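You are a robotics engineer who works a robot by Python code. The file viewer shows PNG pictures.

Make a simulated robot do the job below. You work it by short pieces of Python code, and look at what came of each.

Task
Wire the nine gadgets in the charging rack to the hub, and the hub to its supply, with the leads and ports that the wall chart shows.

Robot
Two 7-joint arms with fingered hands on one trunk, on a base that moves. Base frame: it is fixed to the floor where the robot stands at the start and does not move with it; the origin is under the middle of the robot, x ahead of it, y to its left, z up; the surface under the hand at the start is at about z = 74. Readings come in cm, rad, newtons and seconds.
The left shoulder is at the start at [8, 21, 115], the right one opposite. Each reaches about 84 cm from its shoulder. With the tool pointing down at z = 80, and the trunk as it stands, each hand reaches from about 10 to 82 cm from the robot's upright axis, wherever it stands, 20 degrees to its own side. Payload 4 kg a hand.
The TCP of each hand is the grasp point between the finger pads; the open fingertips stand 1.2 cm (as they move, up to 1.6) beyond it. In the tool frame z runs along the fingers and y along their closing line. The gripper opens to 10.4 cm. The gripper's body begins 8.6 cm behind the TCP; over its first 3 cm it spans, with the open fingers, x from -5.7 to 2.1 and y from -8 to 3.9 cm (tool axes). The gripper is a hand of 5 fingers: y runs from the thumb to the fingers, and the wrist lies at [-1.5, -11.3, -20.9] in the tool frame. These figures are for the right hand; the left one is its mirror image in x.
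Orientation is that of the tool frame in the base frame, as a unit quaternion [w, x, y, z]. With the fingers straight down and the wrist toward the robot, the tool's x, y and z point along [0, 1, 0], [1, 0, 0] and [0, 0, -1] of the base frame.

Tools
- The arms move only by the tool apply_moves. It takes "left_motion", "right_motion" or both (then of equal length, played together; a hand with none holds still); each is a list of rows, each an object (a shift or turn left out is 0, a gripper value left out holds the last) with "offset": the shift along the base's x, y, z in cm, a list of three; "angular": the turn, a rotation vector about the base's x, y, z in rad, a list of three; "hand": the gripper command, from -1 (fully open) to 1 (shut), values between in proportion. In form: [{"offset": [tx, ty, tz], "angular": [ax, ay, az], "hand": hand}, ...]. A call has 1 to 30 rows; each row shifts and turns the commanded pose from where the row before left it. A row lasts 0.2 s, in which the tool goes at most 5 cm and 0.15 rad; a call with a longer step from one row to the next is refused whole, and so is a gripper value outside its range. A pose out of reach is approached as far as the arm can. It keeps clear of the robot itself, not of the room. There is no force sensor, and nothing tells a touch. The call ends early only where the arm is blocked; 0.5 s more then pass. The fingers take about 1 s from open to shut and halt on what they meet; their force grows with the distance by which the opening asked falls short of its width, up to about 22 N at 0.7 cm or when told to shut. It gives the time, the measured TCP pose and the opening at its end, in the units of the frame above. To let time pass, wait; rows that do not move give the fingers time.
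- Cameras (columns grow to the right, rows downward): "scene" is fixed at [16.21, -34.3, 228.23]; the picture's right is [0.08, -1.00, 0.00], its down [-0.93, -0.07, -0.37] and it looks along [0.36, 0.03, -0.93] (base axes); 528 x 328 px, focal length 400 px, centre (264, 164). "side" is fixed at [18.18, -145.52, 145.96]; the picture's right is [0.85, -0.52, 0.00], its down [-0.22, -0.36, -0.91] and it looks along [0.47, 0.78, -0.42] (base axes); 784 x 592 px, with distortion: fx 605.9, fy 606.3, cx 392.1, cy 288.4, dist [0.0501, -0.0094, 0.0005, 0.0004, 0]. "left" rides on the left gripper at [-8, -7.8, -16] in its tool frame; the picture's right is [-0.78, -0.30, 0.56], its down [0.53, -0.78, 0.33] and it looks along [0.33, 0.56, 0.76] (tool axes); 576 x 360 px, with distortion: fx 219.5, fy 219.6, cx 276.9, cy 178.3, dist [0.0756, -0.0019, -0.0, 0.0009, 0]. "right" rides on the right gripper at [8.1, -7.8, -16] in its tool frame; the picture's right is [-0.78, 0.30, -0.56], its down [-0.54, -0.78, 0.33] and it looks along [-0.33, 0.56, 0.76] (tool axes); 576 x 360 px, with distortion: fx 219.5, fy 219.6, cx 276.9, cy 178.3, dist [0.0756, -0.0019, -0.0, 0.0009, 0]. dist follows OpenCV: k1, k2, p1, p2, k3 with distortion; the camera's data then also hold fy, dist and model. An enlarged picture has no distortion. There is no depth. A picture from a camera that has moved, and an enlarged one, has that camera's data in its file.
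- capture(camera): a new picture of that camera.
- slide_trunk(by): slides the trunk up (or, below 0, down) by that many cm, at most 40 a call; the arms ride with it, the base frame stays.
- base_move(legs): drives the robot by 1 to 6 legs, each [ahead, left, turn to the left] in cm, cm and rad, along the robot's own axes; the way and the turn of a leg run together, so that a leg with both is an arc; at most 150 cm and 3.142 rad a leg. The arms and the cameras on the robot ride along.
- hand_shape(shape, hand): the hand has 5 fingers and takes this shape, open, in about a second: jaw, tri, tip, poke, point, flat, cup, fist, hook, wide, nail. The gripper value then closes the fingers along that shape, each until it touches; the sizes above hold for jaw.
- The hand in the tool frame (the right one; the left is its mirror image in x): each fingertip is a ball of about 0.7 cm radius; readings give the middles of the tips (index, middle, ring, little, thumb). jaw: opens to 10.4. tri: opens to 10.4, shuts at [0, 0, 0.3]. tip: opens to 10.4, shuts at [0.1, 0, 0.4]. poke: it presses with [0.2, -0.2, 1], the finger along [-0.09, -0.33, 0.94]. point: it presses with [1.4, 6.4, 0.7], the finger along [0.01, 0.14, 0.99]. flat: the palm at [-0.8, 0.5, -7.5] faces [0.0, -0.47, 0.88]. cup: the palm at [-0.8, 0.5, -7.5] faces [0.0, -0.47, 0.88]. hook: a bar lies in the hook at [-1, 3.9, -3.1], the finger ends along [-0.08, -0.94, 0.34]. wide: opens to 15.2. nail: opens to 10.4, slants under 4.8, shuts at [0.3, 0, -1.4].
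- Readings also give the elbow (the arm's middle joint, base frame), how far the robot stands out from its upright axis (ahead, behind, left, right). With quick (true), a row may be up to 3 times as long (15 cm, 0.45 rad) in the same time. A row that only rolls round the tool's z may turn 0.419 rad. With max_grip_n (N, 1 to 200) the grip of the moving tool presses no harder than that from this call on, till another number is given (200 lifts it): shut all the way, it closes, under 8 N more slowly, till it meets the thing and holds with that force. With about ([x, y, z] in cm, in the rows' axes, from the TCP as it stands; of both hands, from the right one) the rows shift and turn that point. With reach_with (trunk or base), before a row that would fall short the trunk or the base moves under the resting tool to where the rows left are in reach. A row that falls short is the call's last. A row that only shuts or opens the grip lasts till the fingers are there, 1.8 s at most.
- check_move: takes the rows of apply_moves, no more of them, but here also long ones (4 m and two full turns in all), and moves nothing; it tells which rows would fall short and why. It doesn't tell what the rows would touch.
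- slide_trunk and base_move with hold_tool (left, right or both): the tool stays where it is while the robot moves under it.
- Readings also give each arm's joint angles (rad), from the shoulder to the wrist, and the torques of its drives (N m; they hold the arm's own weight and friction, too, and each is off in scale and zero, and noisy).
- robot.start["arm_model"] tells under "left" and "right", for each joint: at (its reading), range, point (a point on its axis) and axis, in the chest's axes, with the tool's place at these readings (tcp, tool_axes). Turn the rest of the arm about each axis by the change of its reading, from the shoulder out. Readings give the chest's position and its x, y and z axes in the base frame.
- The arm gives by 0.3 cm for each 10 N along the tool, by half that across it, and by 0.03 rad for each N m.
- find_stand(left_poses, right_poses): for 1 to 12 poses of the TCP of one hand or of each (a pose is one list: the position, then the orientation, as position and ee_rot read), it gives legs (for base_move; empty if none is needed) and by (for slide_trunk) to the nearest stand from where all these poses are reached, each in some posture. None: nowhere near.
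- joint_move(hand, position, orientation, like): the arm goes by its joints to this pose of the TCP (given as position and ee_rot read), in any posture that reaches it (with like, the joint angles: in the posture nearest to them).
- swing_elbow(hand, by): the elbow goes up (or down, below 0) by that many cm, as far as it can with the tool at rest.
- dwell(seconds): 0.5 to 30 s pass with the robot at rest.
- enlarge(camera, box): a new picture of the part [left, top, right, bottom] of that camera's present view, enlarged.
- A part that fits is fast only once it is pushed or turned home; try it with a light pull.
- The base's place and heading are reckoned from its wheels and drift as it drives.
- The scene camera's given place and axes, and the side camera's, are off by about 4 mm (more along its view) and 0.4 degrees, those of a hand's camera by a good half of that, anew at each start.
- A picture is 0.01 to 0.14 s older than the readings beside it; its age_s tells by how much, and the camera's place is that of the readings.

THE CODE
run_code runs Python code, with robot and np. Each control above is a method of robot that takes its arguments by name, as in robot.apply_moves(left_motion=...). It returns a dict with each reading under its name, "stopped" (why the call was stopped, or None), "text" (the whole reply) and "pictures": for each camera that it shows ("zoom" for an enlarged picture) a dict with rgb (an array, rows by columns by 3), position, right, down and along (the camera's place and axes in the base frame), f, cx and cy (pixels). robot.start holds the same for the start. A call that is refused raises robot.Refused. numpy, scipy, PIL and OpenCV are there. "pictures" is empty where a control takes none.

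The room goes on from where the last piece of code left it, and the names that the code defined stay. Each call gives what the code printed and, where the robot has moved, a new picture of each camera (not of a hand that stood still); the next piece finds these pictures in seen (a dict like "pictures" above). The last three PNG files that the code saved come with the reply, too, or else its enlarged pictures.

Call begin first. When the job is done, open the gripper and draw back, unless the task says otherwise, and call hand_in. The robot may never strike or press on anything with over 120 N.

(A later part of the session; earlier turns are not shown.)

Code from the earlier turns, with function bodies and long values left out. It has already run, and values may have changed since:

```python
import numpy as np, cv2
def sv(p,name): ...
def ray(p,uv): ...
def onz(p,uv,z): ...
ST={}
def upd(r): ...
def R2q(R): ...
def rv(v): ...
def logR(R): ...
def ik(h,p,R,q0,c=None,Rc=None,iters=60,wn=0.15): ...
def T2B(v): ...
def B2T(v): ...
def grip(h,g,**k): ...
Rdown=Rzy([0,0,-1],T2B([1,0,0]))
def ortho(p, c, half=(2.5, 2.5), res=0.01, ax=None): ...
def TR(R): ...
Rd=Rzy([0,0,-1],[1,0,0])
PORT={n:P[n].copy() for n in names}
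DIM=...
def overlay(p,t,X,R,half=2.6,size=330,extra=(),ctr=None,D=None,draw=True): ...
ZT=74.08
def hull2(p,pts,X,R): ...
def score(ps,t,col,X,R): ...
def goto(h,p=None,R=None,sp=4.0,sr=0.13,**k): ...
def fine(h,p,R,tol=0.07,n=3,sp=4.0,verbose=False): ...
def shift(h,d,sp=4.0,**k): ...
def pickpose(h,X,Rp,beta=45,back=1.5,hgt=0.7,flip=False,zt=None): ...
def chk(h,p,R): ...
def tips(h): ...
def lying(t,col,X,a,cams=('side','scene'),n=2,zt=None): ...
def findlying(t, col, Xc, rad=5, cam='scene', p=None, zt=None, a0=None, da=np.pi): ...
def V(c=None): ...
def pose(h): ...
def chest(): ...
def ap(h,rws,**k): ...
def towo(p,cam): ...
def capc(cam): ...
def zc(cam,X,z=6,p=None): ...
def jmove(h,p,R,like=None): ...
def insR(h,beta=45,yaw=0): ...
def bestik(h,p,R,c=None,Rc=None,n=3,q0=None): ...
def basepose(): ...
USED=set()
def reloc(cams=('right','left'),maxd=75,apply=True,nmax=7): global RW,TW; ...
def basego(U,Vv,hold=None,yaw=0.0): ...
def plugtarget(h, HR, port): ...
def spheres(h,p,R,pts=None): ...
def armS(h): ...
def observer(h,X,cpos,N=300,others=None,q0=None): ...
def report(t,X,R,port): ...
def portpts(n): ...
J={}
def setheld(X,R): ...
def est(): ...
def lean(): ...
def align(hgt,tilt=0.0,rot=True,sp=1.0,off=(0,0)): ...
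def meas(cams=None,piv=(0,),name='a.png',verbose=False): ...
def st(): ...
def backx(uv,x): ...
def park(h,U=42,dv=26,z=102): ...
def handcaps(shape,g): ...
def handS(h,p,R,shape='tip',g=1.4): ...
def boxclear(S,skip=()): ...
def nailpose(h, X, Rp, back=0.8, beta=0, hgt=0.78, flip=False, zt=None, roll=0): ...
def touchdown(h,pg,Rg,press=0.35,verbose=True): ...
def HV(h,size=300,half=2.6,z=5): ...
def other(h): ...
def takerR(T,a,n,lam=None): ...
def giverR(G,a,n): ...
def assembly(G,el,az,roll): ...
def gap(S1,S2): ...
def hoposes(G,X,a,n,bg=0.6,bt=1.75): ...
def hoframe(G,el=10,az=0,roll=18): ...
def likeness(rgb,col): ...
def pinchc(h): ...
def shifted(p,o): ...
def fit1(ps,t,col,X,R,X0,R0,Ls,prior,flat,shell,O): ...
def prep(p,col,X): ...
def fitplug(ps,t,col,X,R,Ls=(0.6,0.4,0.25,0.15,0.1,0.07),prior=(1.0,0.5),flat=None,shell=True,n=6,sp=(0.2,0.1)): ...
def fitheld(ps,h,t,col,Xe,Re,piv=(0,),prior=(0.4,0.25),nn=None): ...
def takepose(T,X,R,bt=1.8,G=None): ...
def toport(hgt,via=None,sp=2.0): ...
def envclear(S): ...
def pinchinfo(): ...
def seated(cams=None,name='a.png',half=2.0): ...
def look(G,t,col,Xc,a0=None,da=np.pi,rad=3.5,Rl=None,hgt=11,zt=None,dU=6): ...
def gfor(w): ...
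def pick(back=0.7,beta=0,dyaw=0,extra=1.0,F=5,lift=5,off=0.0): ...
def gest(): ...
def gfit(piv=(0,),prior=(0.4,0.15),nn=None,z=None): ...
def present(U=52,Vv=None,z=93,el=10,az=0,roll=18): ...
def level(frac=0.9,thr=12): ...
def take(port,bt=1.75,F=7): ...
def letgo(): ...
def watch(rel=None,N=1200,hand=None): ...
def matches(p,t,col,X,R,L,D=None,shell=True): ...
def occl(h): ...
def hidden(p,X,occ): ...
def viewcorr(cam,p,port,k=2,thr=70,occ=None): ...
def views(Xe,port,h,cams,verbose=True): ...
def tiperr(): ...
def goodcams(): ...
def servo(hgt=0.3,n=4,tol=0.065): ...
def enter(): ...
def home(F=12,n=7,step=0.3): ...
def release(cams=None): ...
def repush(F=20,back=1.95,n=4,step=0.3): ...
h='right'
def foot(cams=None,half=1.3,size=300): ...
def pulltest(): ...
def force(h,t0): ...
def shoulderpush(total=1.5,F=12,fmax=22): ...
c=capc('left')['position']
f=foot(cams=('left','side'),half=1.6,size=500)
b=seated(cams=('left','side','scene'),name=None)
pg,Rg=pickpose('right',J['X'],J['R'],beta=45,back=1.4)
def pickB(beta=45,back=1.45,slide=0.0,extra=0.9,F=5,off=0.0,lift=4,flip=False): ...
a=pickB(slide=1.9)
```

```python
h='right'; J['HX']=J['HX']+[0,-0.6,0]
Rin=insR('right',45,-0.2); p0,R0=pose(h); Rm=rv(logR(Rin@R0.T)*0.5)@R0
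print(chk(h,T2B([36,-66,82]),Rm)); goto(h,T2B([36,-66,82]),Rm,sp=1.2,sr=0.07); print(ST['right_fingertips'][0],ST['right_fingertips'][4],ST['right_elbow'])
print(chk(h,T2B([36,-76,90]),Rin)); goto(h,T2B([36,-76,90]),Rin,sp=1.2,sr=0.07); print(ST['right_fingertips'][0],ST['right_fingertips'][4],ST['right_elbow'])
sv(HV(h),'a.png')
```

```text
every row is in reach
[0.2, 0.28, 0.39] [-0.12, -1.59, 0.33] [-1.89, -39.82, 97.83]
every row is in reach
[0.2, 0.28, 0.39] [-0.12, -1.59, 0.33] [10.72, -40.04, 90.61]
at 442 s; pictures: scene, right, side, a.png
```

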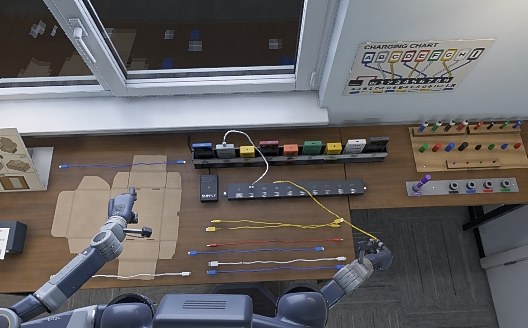

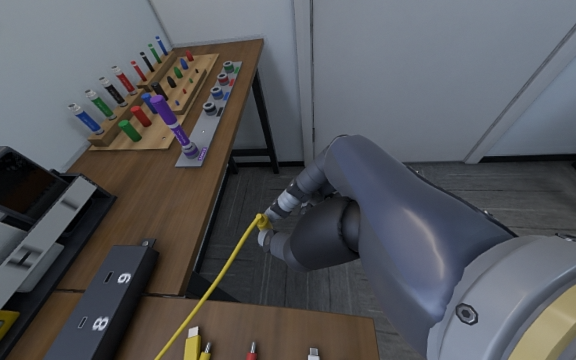

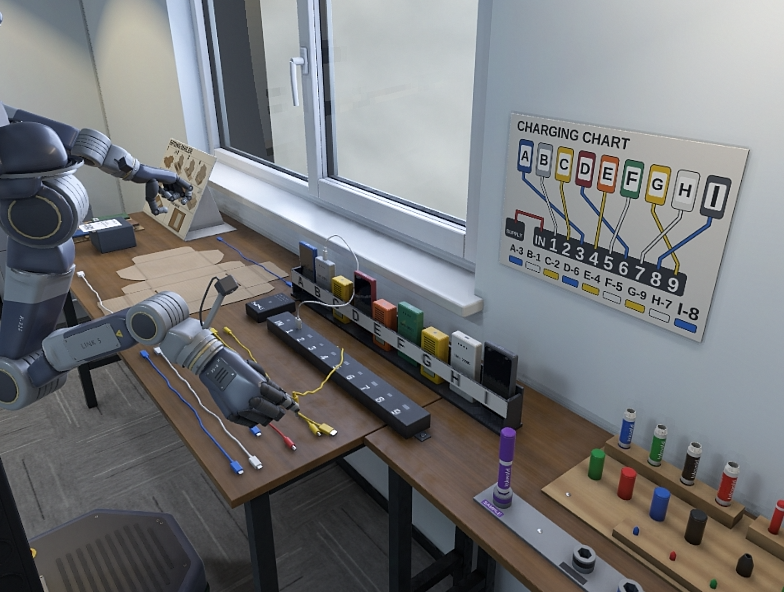

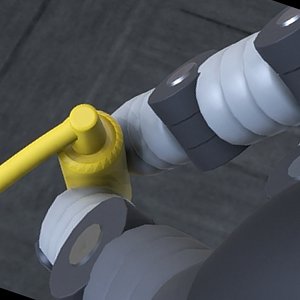

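```python
goto('left',T2B([40,22,100]),Rdown)
upd(robot.slide_trunk(by=6))
Rup=insR('right',25,0.0)
goto(h,T2B([52,-62,112]),Rup,sp=1.5,sr=0.07); goto(h,T2B([54,-52,130]),Rup,sp=1.3); upd(robot.dwell(seconds=2))
Rup2=insR('right',25,0.5); print(chk(h,T2B([54,-10,131]),Rup2))
print(ST['right_fingertips'][0],ST['right_fingertips'][4],ST['right_joint angles'])
```

```text
every row is in reach
[0.32, 0.08, 0.29] [-0.05, -1.06, 0.22] [-0.401, 1.042, 0.182, 2.18, -1.051, -1.82, 1.148]
at 460 s; pictures: scene, right, left, side
```

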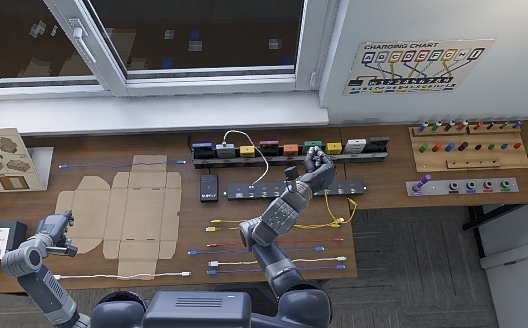

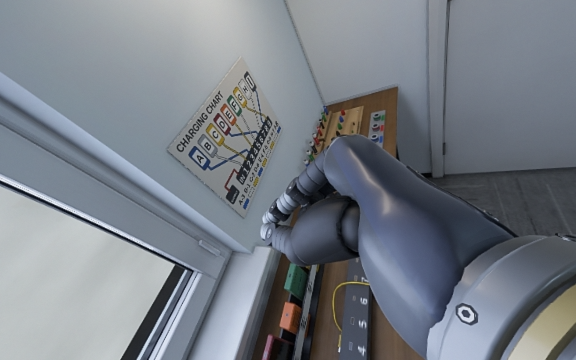

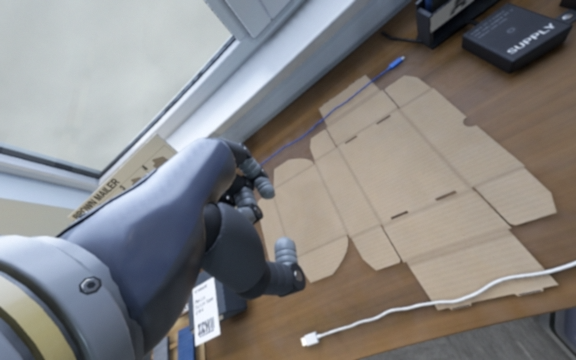

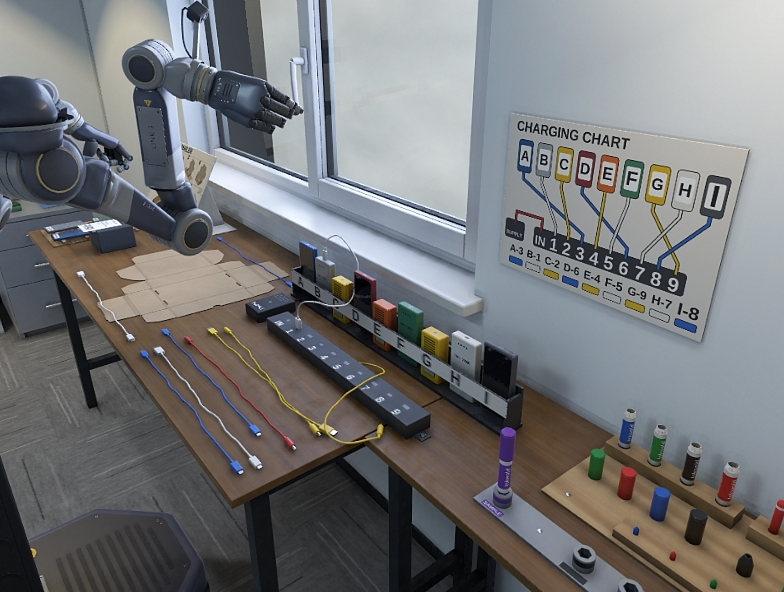

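```python
grip('right',0.45); goto('right',T2B([56,-62,112]),insR('right',45,0.3)); upd(robot.slide_trunk(by=-6))
print(chk('right',T2B([58,-76,92]),Rdown)); goto('right',T2B([58,-76,92]),Rdown); print(ST['right_joint angles'],ST['right_elbow'])
def topview(c=(55,-42),half=(36,28),z=74.5,res=0.08,zm=2.4):
    return ortho(zc('scene',T2B([c[0],c[1],z]),zm),T2B([c[0],c[1],z]),half,res)
sv(zc('side',T2B([56,-64,75]),4),'a.png')
```

```text
every row is in reach
[0.538, 0.853, 0.436, 1.264, 0.168, -1.642, -0.84] [38.92, -51.6, 98.02]
at 469 s; pictures: scene, right, left, side, a.png
```

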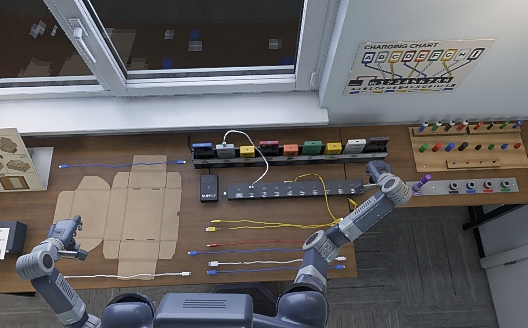

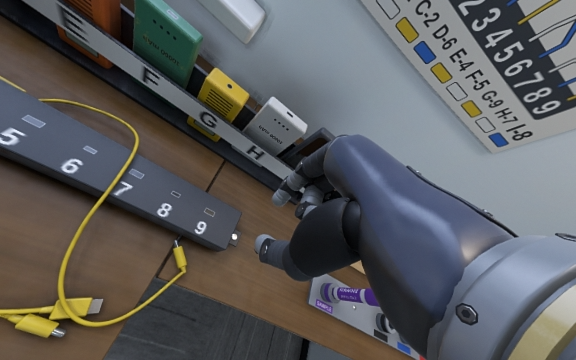

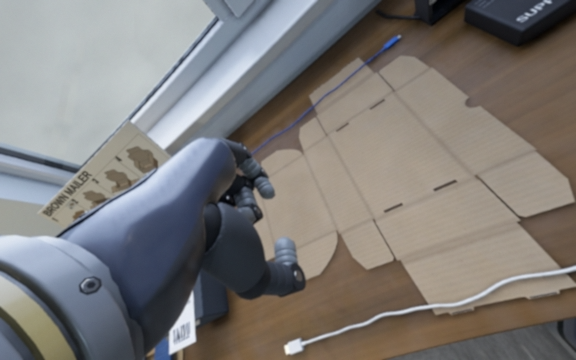

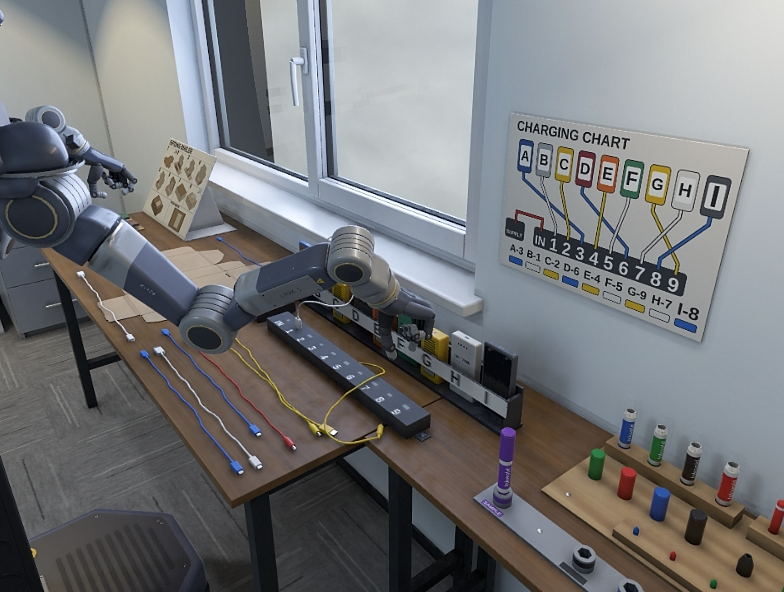

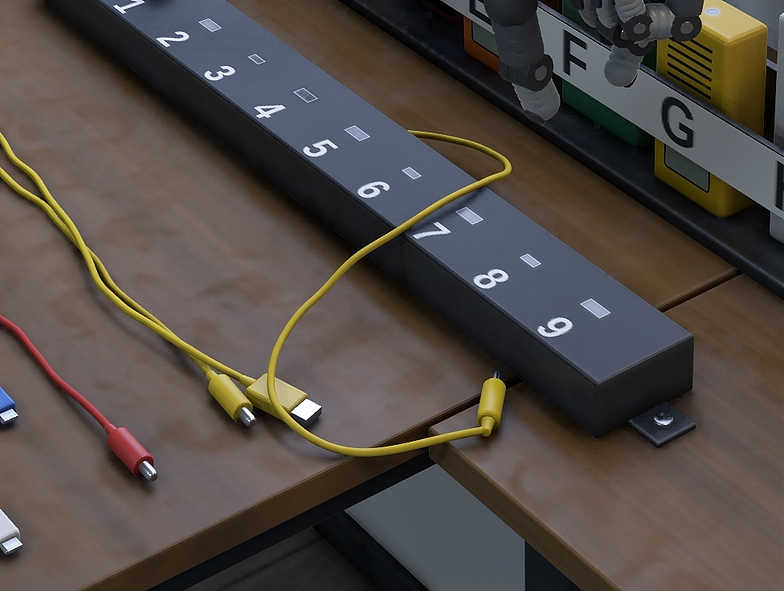

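```python
p=capc('right'); E=onz(p,(180,256),74.6); print(B2T(E))
q=zc('right',E,3); s,X,a=findlying('B','yellow',E,1.5,p=q,a0=T2B([0.8,0.5,0]),da=1.0); X2,R2,ps=lying('B','yellow',X,a,('right','side'),n=3)
J.clear(); J.update(G='right',t='B',col='yellow',X=X2,R=R2)
sv(np.hstack([overlay(p,'B',X2,R2,half=3,size=300) for p in ps]),'a.png')
for dy in(0,-0.2,-0.35):
  for back in(1.3,1.7):
    pg,Rg=nailpose('right',X2,rv([0,0,dy])@R2,back=back,flip=True); print(dy,back,boxclear(handS('right',pg,Rg,'nail',1.75),skip=('table','table2')),round(bestik('right',pg,Rg,n=1)[0],2))
```

```text
[ 54.93 -73.32  74.6 ]
lying [ 55.76 -72.43  74.63] [ 0.7   0.71 -0.  ] [106.  11.]
0 1.3 {'hub': -0.94, 'rack': 12.82, 'marker': 13.0, 'H': 15.14} 0.77
0 1.7 {'hub': -0.94, 'marker': 12.76, 'rack': 13.1, 'H': 15.42} 0.77
-0.2 1.3 {'hub': -0.38, 'marker': 13.62, 'rack': 13.71, 'G': 14.89} 0.82
-0.2 1.7 {'hub': -0.05, 'marker': 13.43, 'rack': 14.04, 'G': 15.19} 0.82
-0.35 1.3 {'hub': 0.33, 'G': 13.39, 'rack': 13.53, 'marker': 13.77} 0.81
-0.35 1.7 {'hub': 0.69, 'marker': 13.6, 'G': 13.72, 'rack': 13.84} 0.81
at 469 s; pictures: a.png
```

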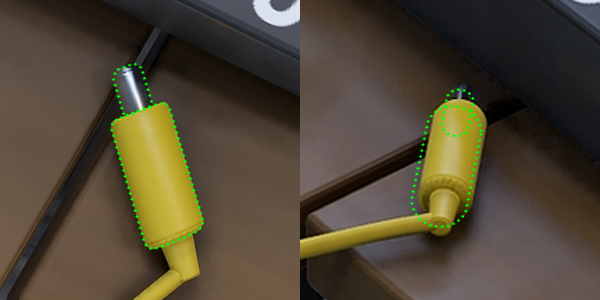

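```python
def pick(back=0.7,beta=0,dyaw=0,extra=1.0,F=5,lift=5,off=0.0,flip=False,slide=0.0,press=0.35):
    G,t=J['G'],J['t']; X,R=J['X'],J['R']
    if ST[G+'_shape']!='nail': upd(robot.hand_shape(shape='nail',hand=G))
    w=DIM[t]['w']+extra; grip(G,gfor(w))
    pg,Rg=nailpose(G,X,rv([0,0,dyaw])@R,back=0,beta=beta,zt=J.get('zt'),flip=flip); pg=pg+Rg[:,1]*off-R[:,2]*back; sl=R[:,2]*slide
    bc=boxclear(handS(G,pg,Rg,'nail',w/2+.7),skip=('table','table2')); print('clear',bc)
    if min(bc.values())<0.1: print('TOO TIGHT'); return None
    c=chk(G,pg+[0,0,6],Rg)
    if not c.startswith('every'): print(c); return None
    goto(G,pg+[0,0,6],Rg); c=chk(G,pg,Rg)
    if not c.startswith('every'): print(c); return None
    fine(G,pg+sl+[0,0,1.6],Rg,n=1,sp=2)
    q=zc(G,X,4); X3,R3,s=fitplug([q],t,J['col'],X,R,prior=(0.3,0.1),flat=X[2],n=2,sp=(0.1,0.03)); d=X3-X; print('corr',B2T(d),s)
    im=overlay(q,t,X3,R3,half=3.2,size=280,extra=tips(G))
    if s[0]>25 and np.linalg.norm(d)<0.6: pg=pg+d
    else: print('weak recheck'); d=d*0
    if slide:
        fine(G,pg+sl+[0,0,0.1],Rg,n=1,sp=0.6); goto(G,pg+[0,0,0.1],Rg,sp=0.5); shift(G,pg-pose(G)[0]-[0,0,press],sp=0.45)
    else: touchdown(G,pg,Rg,press=press)
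    grip(G,1.0,max_grip_n=F); upd(robot.dwell(seconds=0.5))
    shift(G,[0,0,2.4],sp=0.8); shift(G,[0,0,lift-2.4],sp=1.2); print('opening',ST[G+'_opening'],ST[G+'_fingertips'][0],ST[G+'_fingertips'][4])
    J['GX']=Rg.T@(X+d-pg+[0,0,0.15]); J['GR']=Rg.T@R
    return np.hstack([im,HV(G,280)])
a=pick(back=1.55,dyaw=-0.35,flip=True,extra=1.1,lift=6); sv(a,'a.png')
```

```text
clear {'hub': 0.22, 'marker': 13.18, 'G': 13.27, 'rack': 13.45}
corr [0.05 0.12 0.  ] [80.]
down [-0.05 -0.16 -0.11] [0.64, 0.8] [-2.38, 8.41, -2.18, 4.29, 0.02, 0.73, 0.08]
opening 0.63 [0.45, 0.95, -1.45] [0.21, -1.29, -1.45]
at 483 s; pictures: scene, right, side, a.png
```

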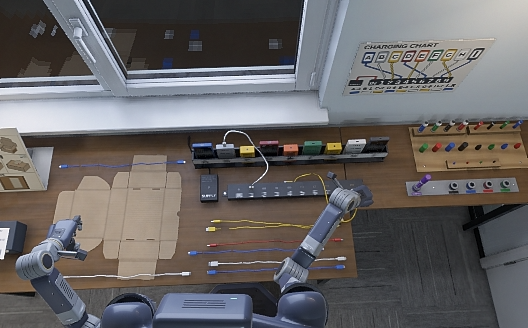

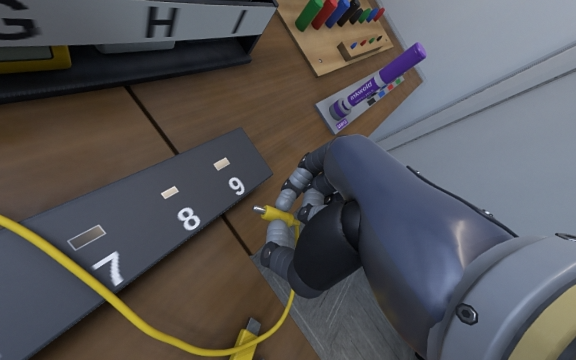

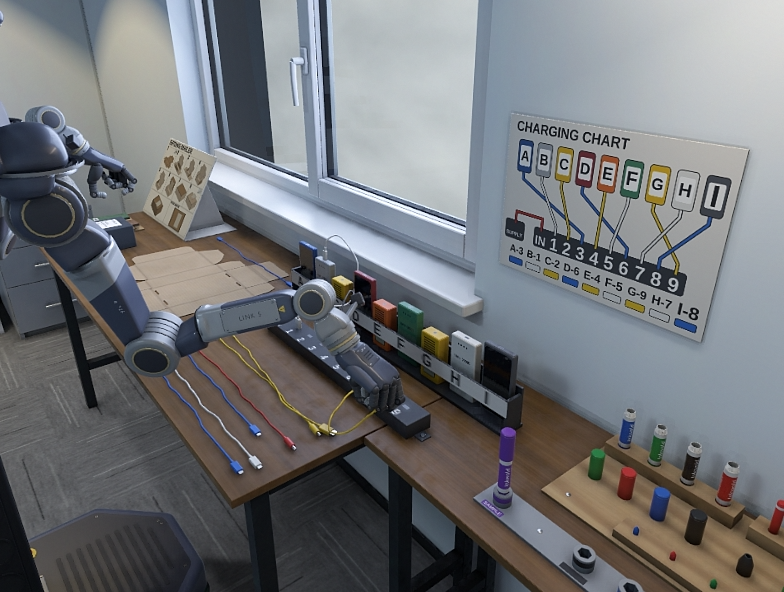

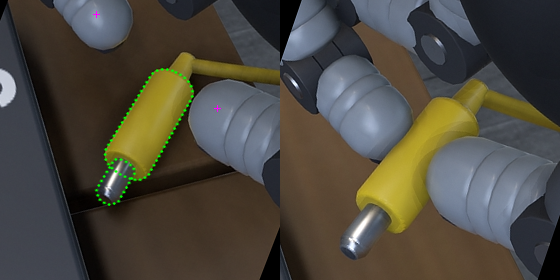

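```python
h='right'; R0=pose(h)[1]
goto(h,T2B([58,-66,94]),R0,sp=1.5); Ry=TR(rv([0,0,-0.7])@Rd); goto(h,T2B([64,-53,103]),Ry,sp=1.5,sr=0.08); print(ST['right_opening'])
for i in range(3):
    upd(robot.slide_trunk(by=8.3)); print(ST['right_opening'],B2T(pose(h)[0]))
upd(robot.dwell(seconds=2))
```

```text
0.55
0.56 [ 63.96 -52.71 111.24]
0.56 [ 63.95 -52.67 119.62]
0.56 [ 64.04 -52.69 127.97]
at 498 s; pictures: scene, right, left, side
```

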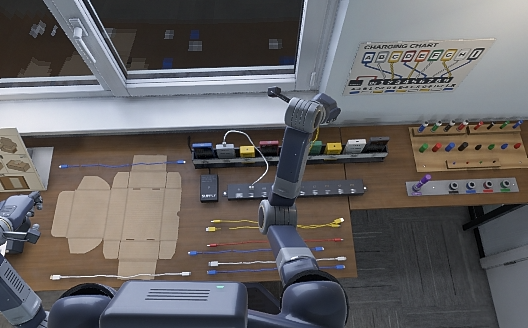

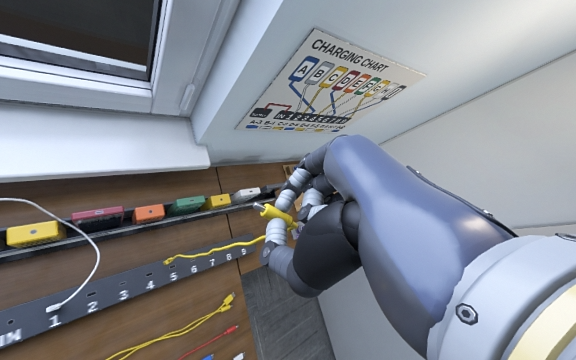

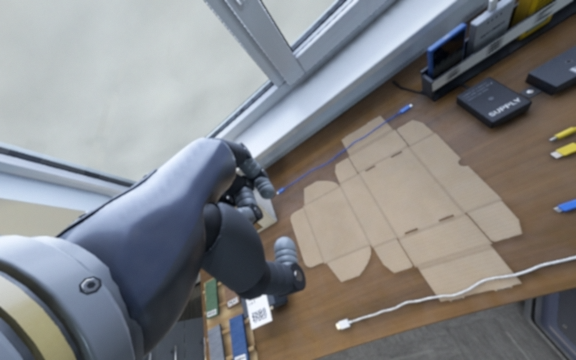

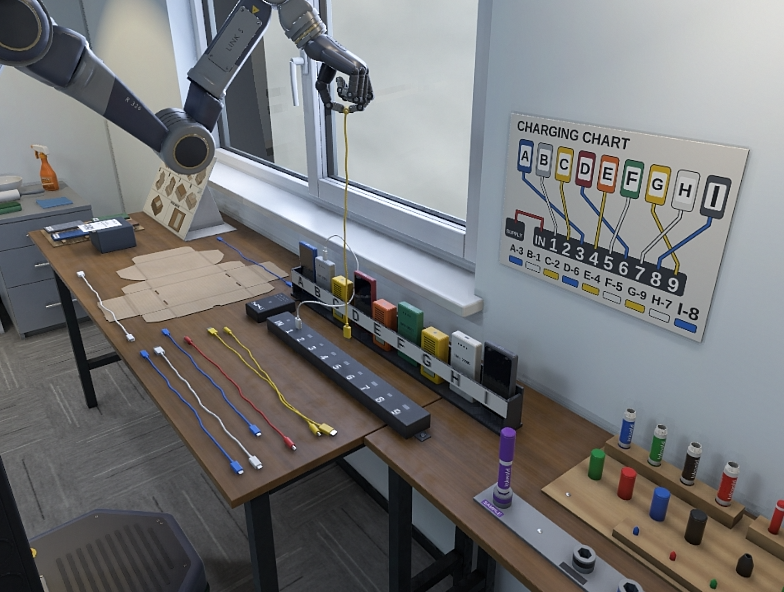

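```python
sd=capc('side'); o,d=ray(sd,(349,340)); hp=pinchc(h); tt=((hp-o)[:2]@d[:2])/(d[:2]@d[:2]); E=o+tt*d; print('dangling tip',B2T(E),B2T(hp))
drop=hp[2]-E[2]
goto(h,T2B([55.0,-52,128]),None,sp=1.2); Rz=TR(rv([0,0,-0.1])@Rd)
print(chk(h,T2B([53.8,-9,128]),Rz)); goto(h,T2B([53.8,-9,128]),Rz,sp=1.3); upd(robot.dwell(seconds=3)); print(ST['right_opening'])
upd(robot.slide_trunk(by=-(pinchc(h)[2]-drop-ZT)+0.5)); print(B2T(pinchc(h)))
```

```text
dangling tip [ 63.09 -51.87  81.6 ] [ 64.18 -52.59 129.43]
every row is in reach
0.56
[ 54.1   -8.99 122.46]
at 515 s; pictures: scene, right, left, side
```

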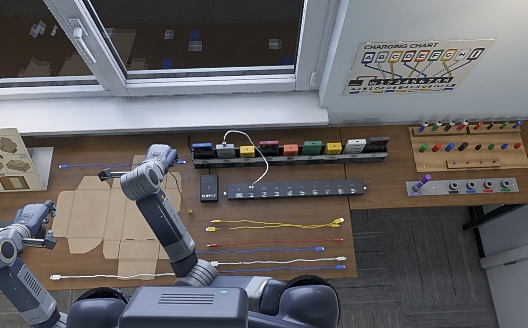

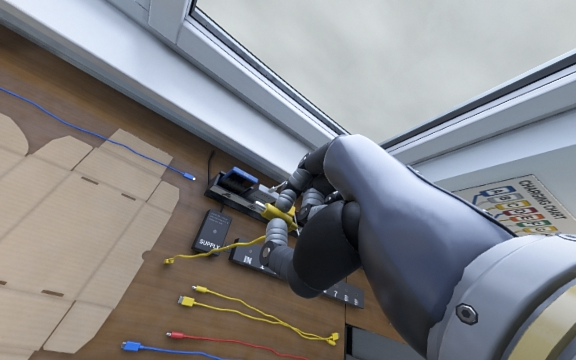

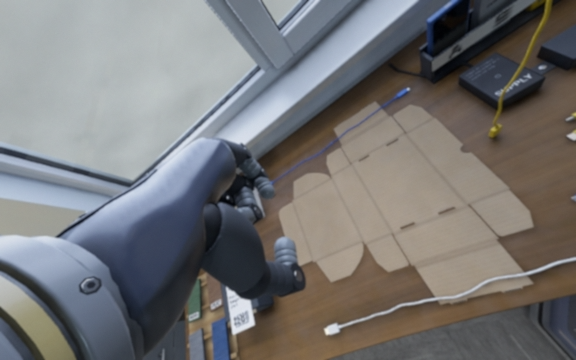

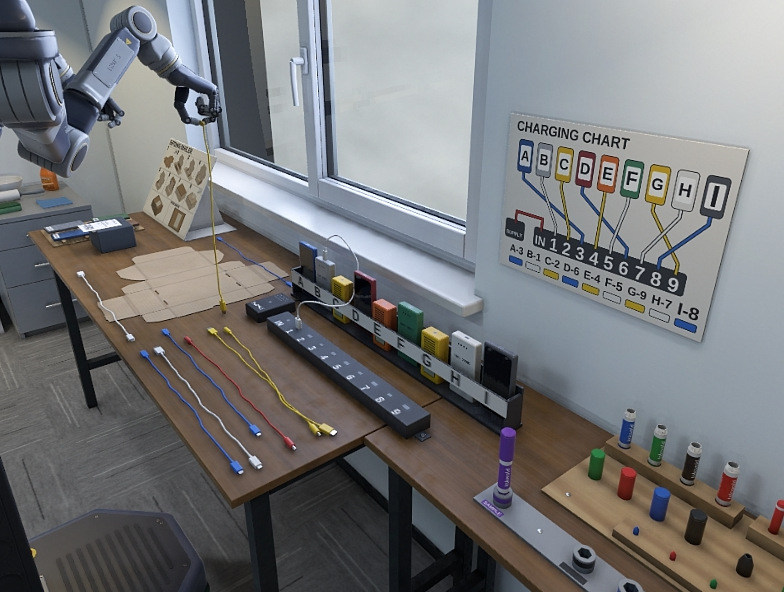

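```python
def gopinch(h,c,R=None,**k):
    p1,R1=pose(h); R=R1 if R is None else R; loc=R1.T@(pinchc(h)-p1); return goto(h,np.array(c)-R@loc,R,**k)
gopinch(h,T2B([53.5,-20,119]),sp=1.5); gopinch(h,T2B([53.3,-31,111.5]),TR(rv([0,0,-0.4])@Rd),sp=1.5)
upd(robot.slide_trunk(by=-17,hold_tool='right')); print(B2T(pose('left')[0]),ST['chest position'])
gopinch(h,T2B([53,-41,100]),TR(rv([0,0,-0.8])@Rd),sp=1.5); gopinch(h,T2B([52,-49,87]),TR(rv([0,0,-1.3])@Rd),sp=1.5); gopinch(h,T2B([51.3,-53,77]),TR(rv([0,0,-1.5])@Rd),sp=1.2)
print(ST['right_opening'],ST['right_elbow']); sv(HV(h),'a.png')
```

```text
[ 40.01  21.56 100.24] [8.89, -23.8, 119.19]
0.56 [24.09, -29.34, 93.48]
at 532 s; pictures: scene, right, left, side, a.png
```

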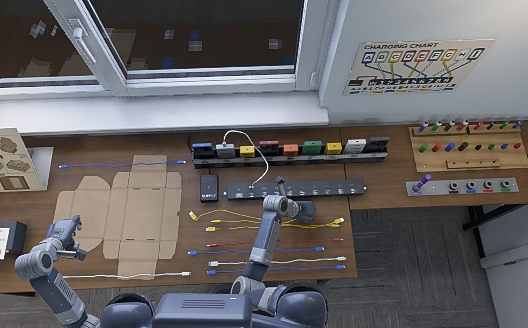

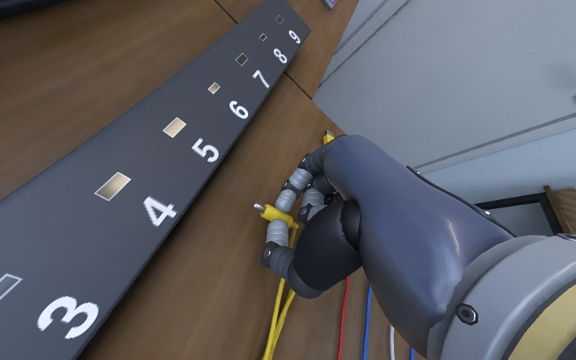

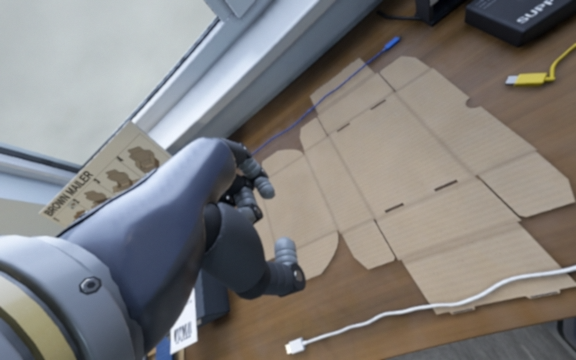

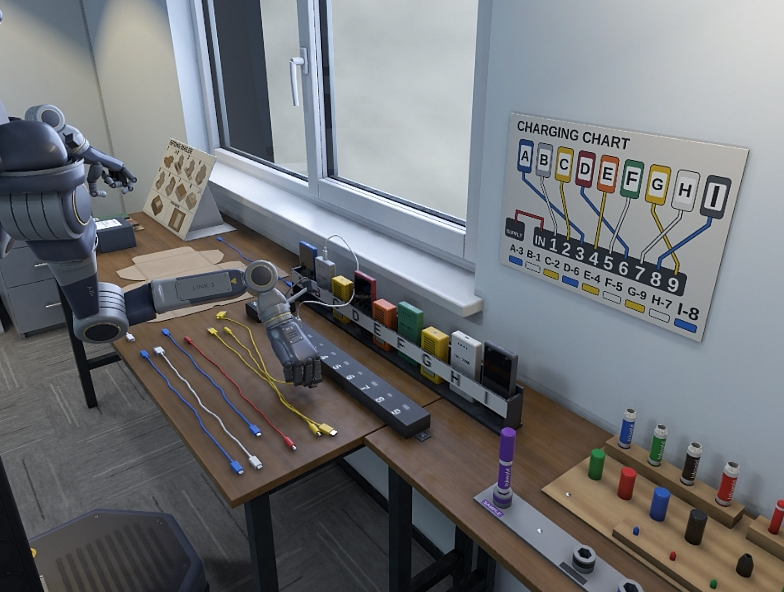

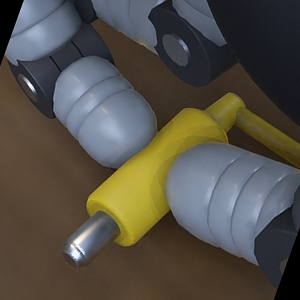

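```python
c=pinchc(h); c[2]=ZT+0.85; gopinch(h,c,sp=0.8); grip(h,0.45); shift(h,[0,0,6],sp=2)
goto(h,T2B([46,-55,98]),Rdown)
E=onz(capc('scene'),(193,216),74.5); print(B2T(E))
a=look('left','A','yellow',E,a0=T2B([0.7,0.7,0]),da=1.3); sv(a,'a.png')
```

```text
[ 51.95 -10.18  74.5 ]
lying [52.82 -9.63 74.48] [ 0.8   0.61 -0.  ] [166.]
coarse 1.01
at 542 s; pictures: scene, right, left, side, a.png
```

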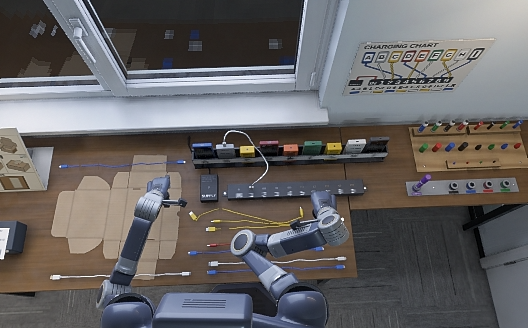

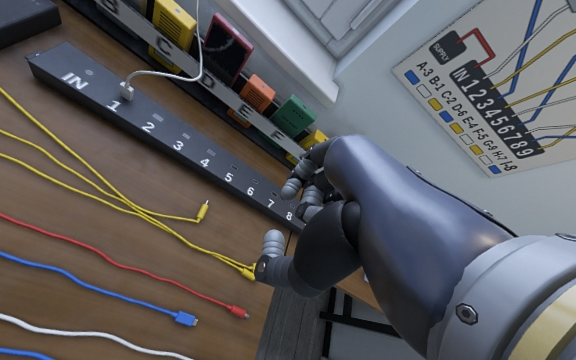

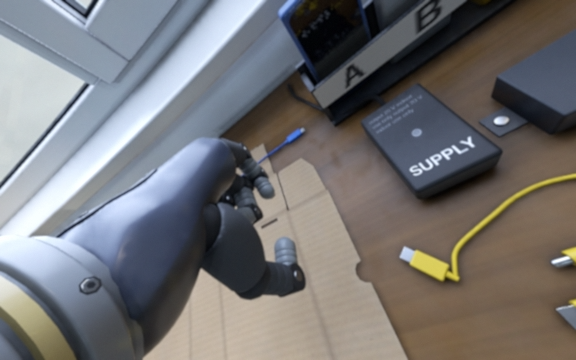

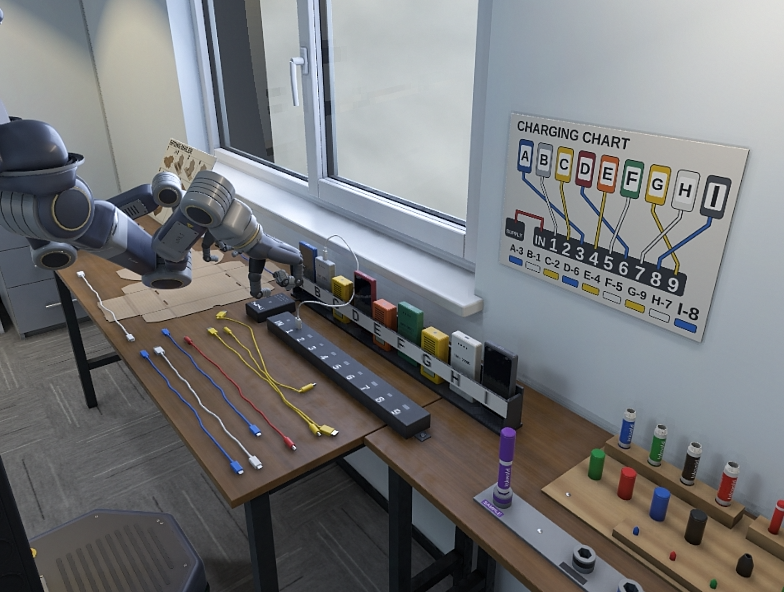

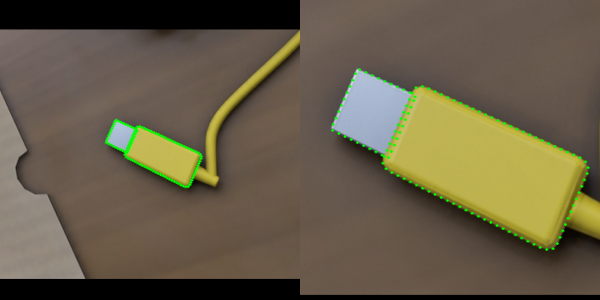

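```python
print(ST['right_joint angles'],ST['right_elbow'])
a=pick(back=0.8,lift=6); sv(a,'a.png')
aa,nn=hoframe('left'); pG,RG,pT,RTk=hoposes('left',T2B([52,-27,93]),aa,nn); sb_=pT-12*RTk[:,2]+T2B([0,-4,4])
QSB={'right':[1.627,0.197,-1.112,2.121,1.121,-1.723,1.792]}
print(chk('right',sb_,RTk)); print(ik('right',sb_,RTk,ST['right_joint angles'],wn=0.02)[:3])
```

```text
[-0.492, 0.929, 1.21, 2.218, -0.457, -2.004, -1.089] [37.63, -28.48, 100.33]
clear {'sup': 1.04, 'hub': 9.41, 'rack': 13.92, 'A': 16.91}
corr [-0.06  0.07  0.  ] [85.]
down [ 0.05 -0.01 -0.26] [0.59, 0.64] [-0.33, 6.02, 2.53, 4.35, 0.18, 0.44, -0.04]
opening 1.19 [-0.38, 1.34, -1.44] [-0.3, -1.39, -1.58]
every row is in reach
(array([-0.26,  1.67,  2.12,  2.07, -1.02, -1.92, -0.06]), np.float64(5.6011495290575054e-14), np.float64(0.08781895564145148))
at 552 s; pictures: scene, left, side, a.png
```

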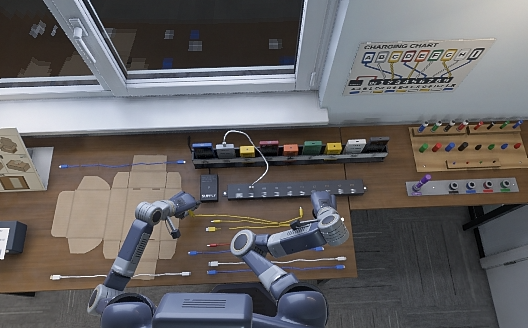

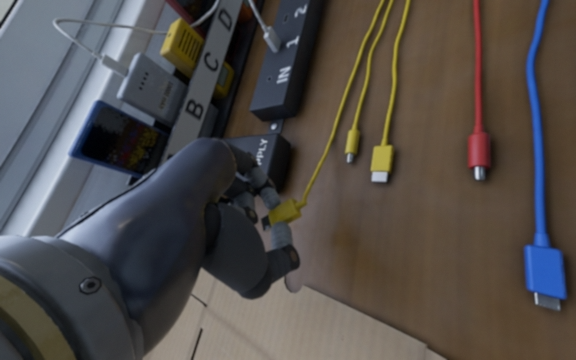

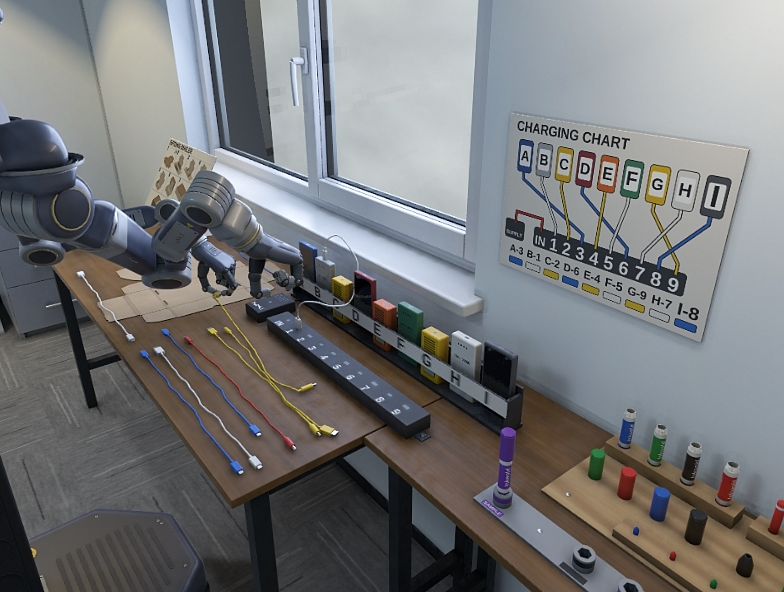

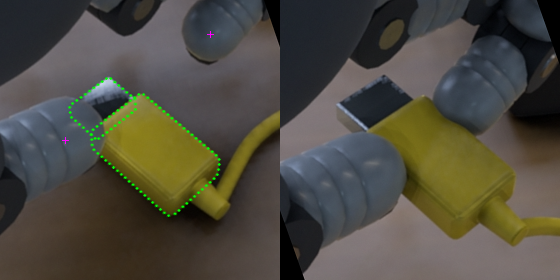

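```python
QP={'right':[1.3,1.0,-0.9,2.0,1.1,-1.8,0.3],'left':[0.85,0.85,-0.33,1.9,-0.5,-1.8,0.0]}
def reposture(h,U=45,dv=36,z=103):
    u,v,a=basepose(); p=T2B([U,v+(dv if h=='left' else -dv),z]); goto(h,p,Rdown); jmove(h,p-[0,0,1],Rdown,like=QP[h]); print(ST[h+'_joint angles'],ST[h+'_elbow'])
reposture('right')
b=present(Vv=-27); sv(b,'a.png')
```

```text
[1.503, 0.965, -0.934, 2.122, 1.068, -1.737, 0.197] [21.9, -67.67, 100.91]
open 1.27 [26.26, 3.65, 92.6] [17.81, -49.7, 89.61]
gfit [83. 62.] [ 51.8  -26.74  93.35] axis [ 0.02  0.99 -0.13] pinch at [ 0.08  0.19 -0.67] off [-0.15 -0.06]
at 571 s; pictures: scene, right, left, side, a.png
```

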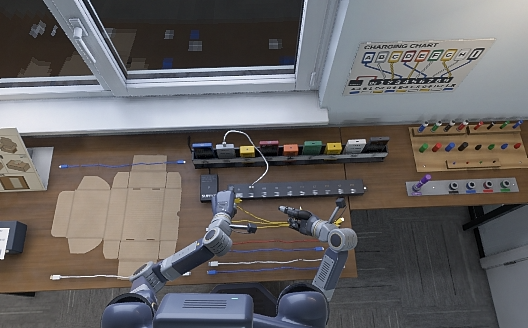

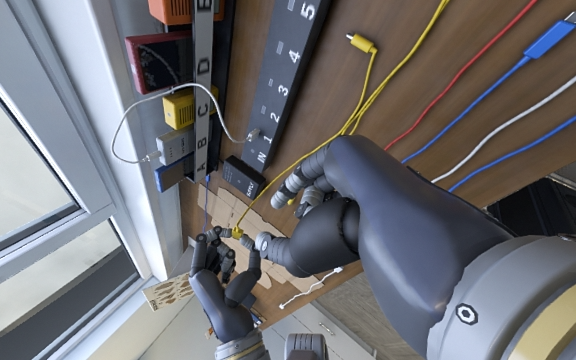

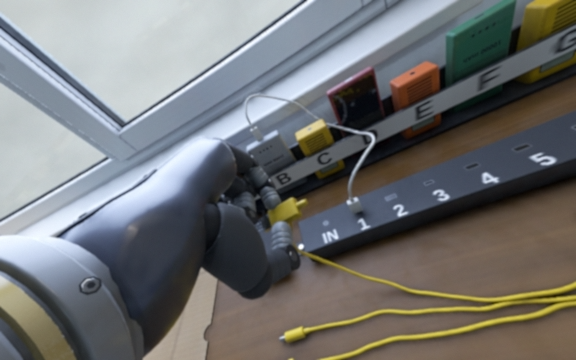

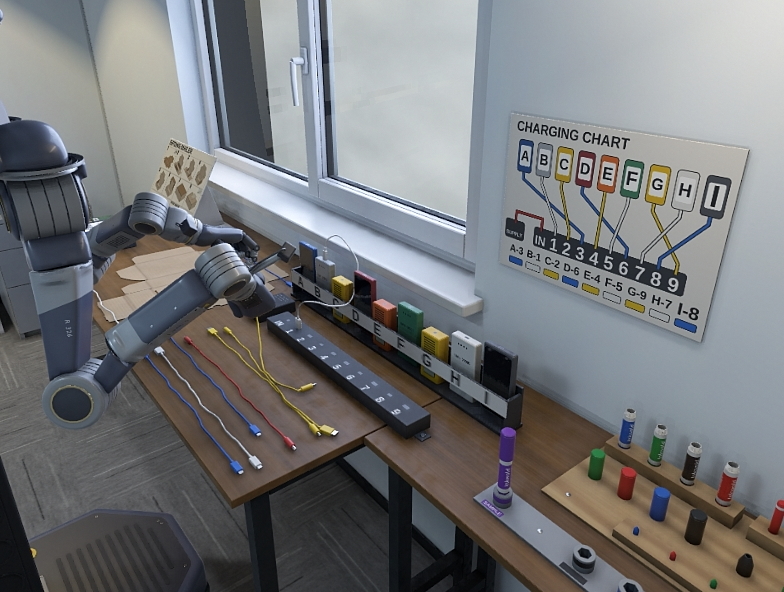

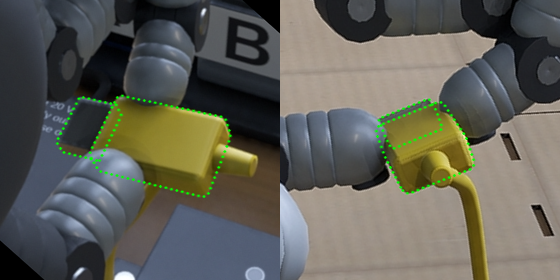

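```python
a=take('2',bt=1.8); sv(a,'a.png')
```

```text
gap 0.54 every row is in reach
gfit [59. 53.] [ 51.78 -26.7   93.22] axis [ 0.    0.99 -0.13] pinch at [ 0.02  0.33 -0.7 ] off [-0.15  0.05]
T 0.05 [0.13, 0.82, 0.51] [0.07, -0.94, 0.3]
at 579 s; pictures: scene, right, side, a.png
```

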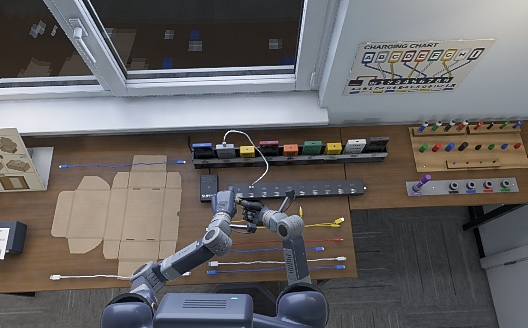

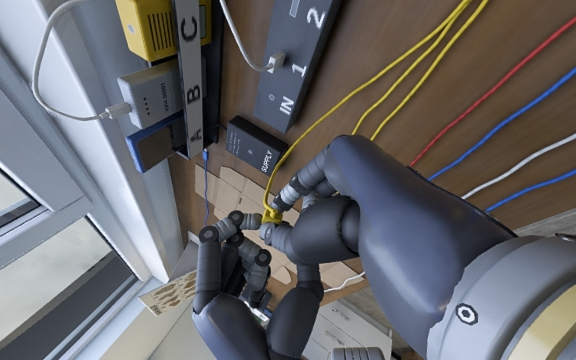

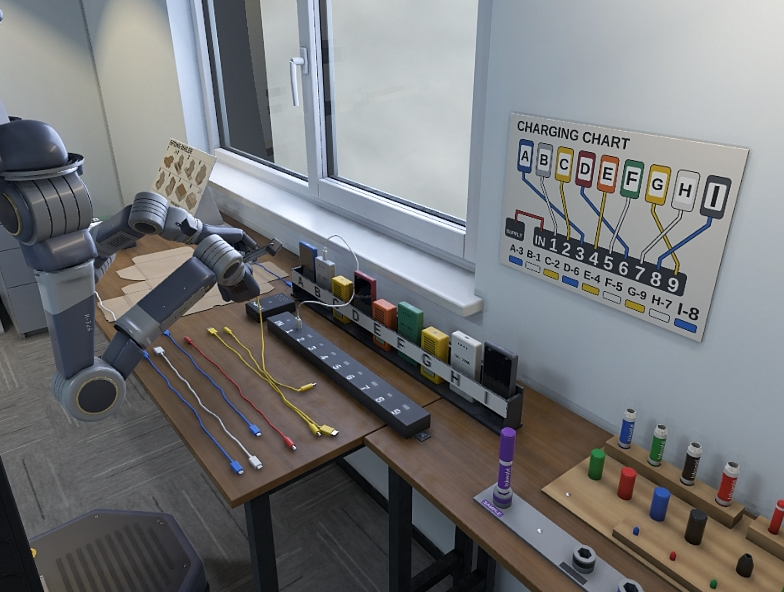

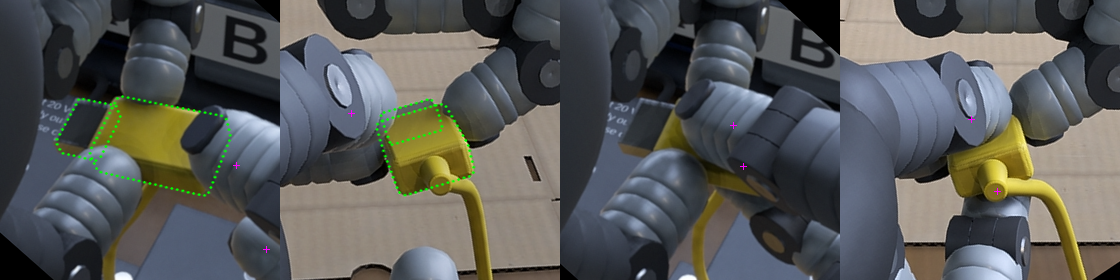

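```python
letgo()
if toport(4,via=[-9,0,3]) and toport(1.8,via=[-5,0,0]):
    watch(); toport(1.6,sp=1); a=meas(piv=(-12,0,12),verbose=True); pinchinfo()
```

```text
T open 0.07
watch cam at [-17.9   26.07  13.12] [14.77, 0.19, 89.2]
  right [('C', [-0.05, 0.03, -0.06], 99), ('D', [-0.03, 0.1, -0.1], 117)]
  left [('2', [-0.06, -0.17, 0.25], 156), ('3', [-0.08, -0.15, 0.25], 124), ('4', [-0.08, -0.14, 0.26], 120)]
[20. 87. 77.  2.] [] lean 24.6 open 0.07 tip-port [ 0.08 -0.02  1.9 ] tilt(U,V) [-0.3 -1.5] yaw 4.4
tips tool [0.01, 0.78, 0.39] [0.07, -0.94, 0.3] in plug [ 0.2  -0.91 -1.29] [ 0.04  0.8  -1.39]
at 593 s; pictures: scene, right, left, side, a.png
```

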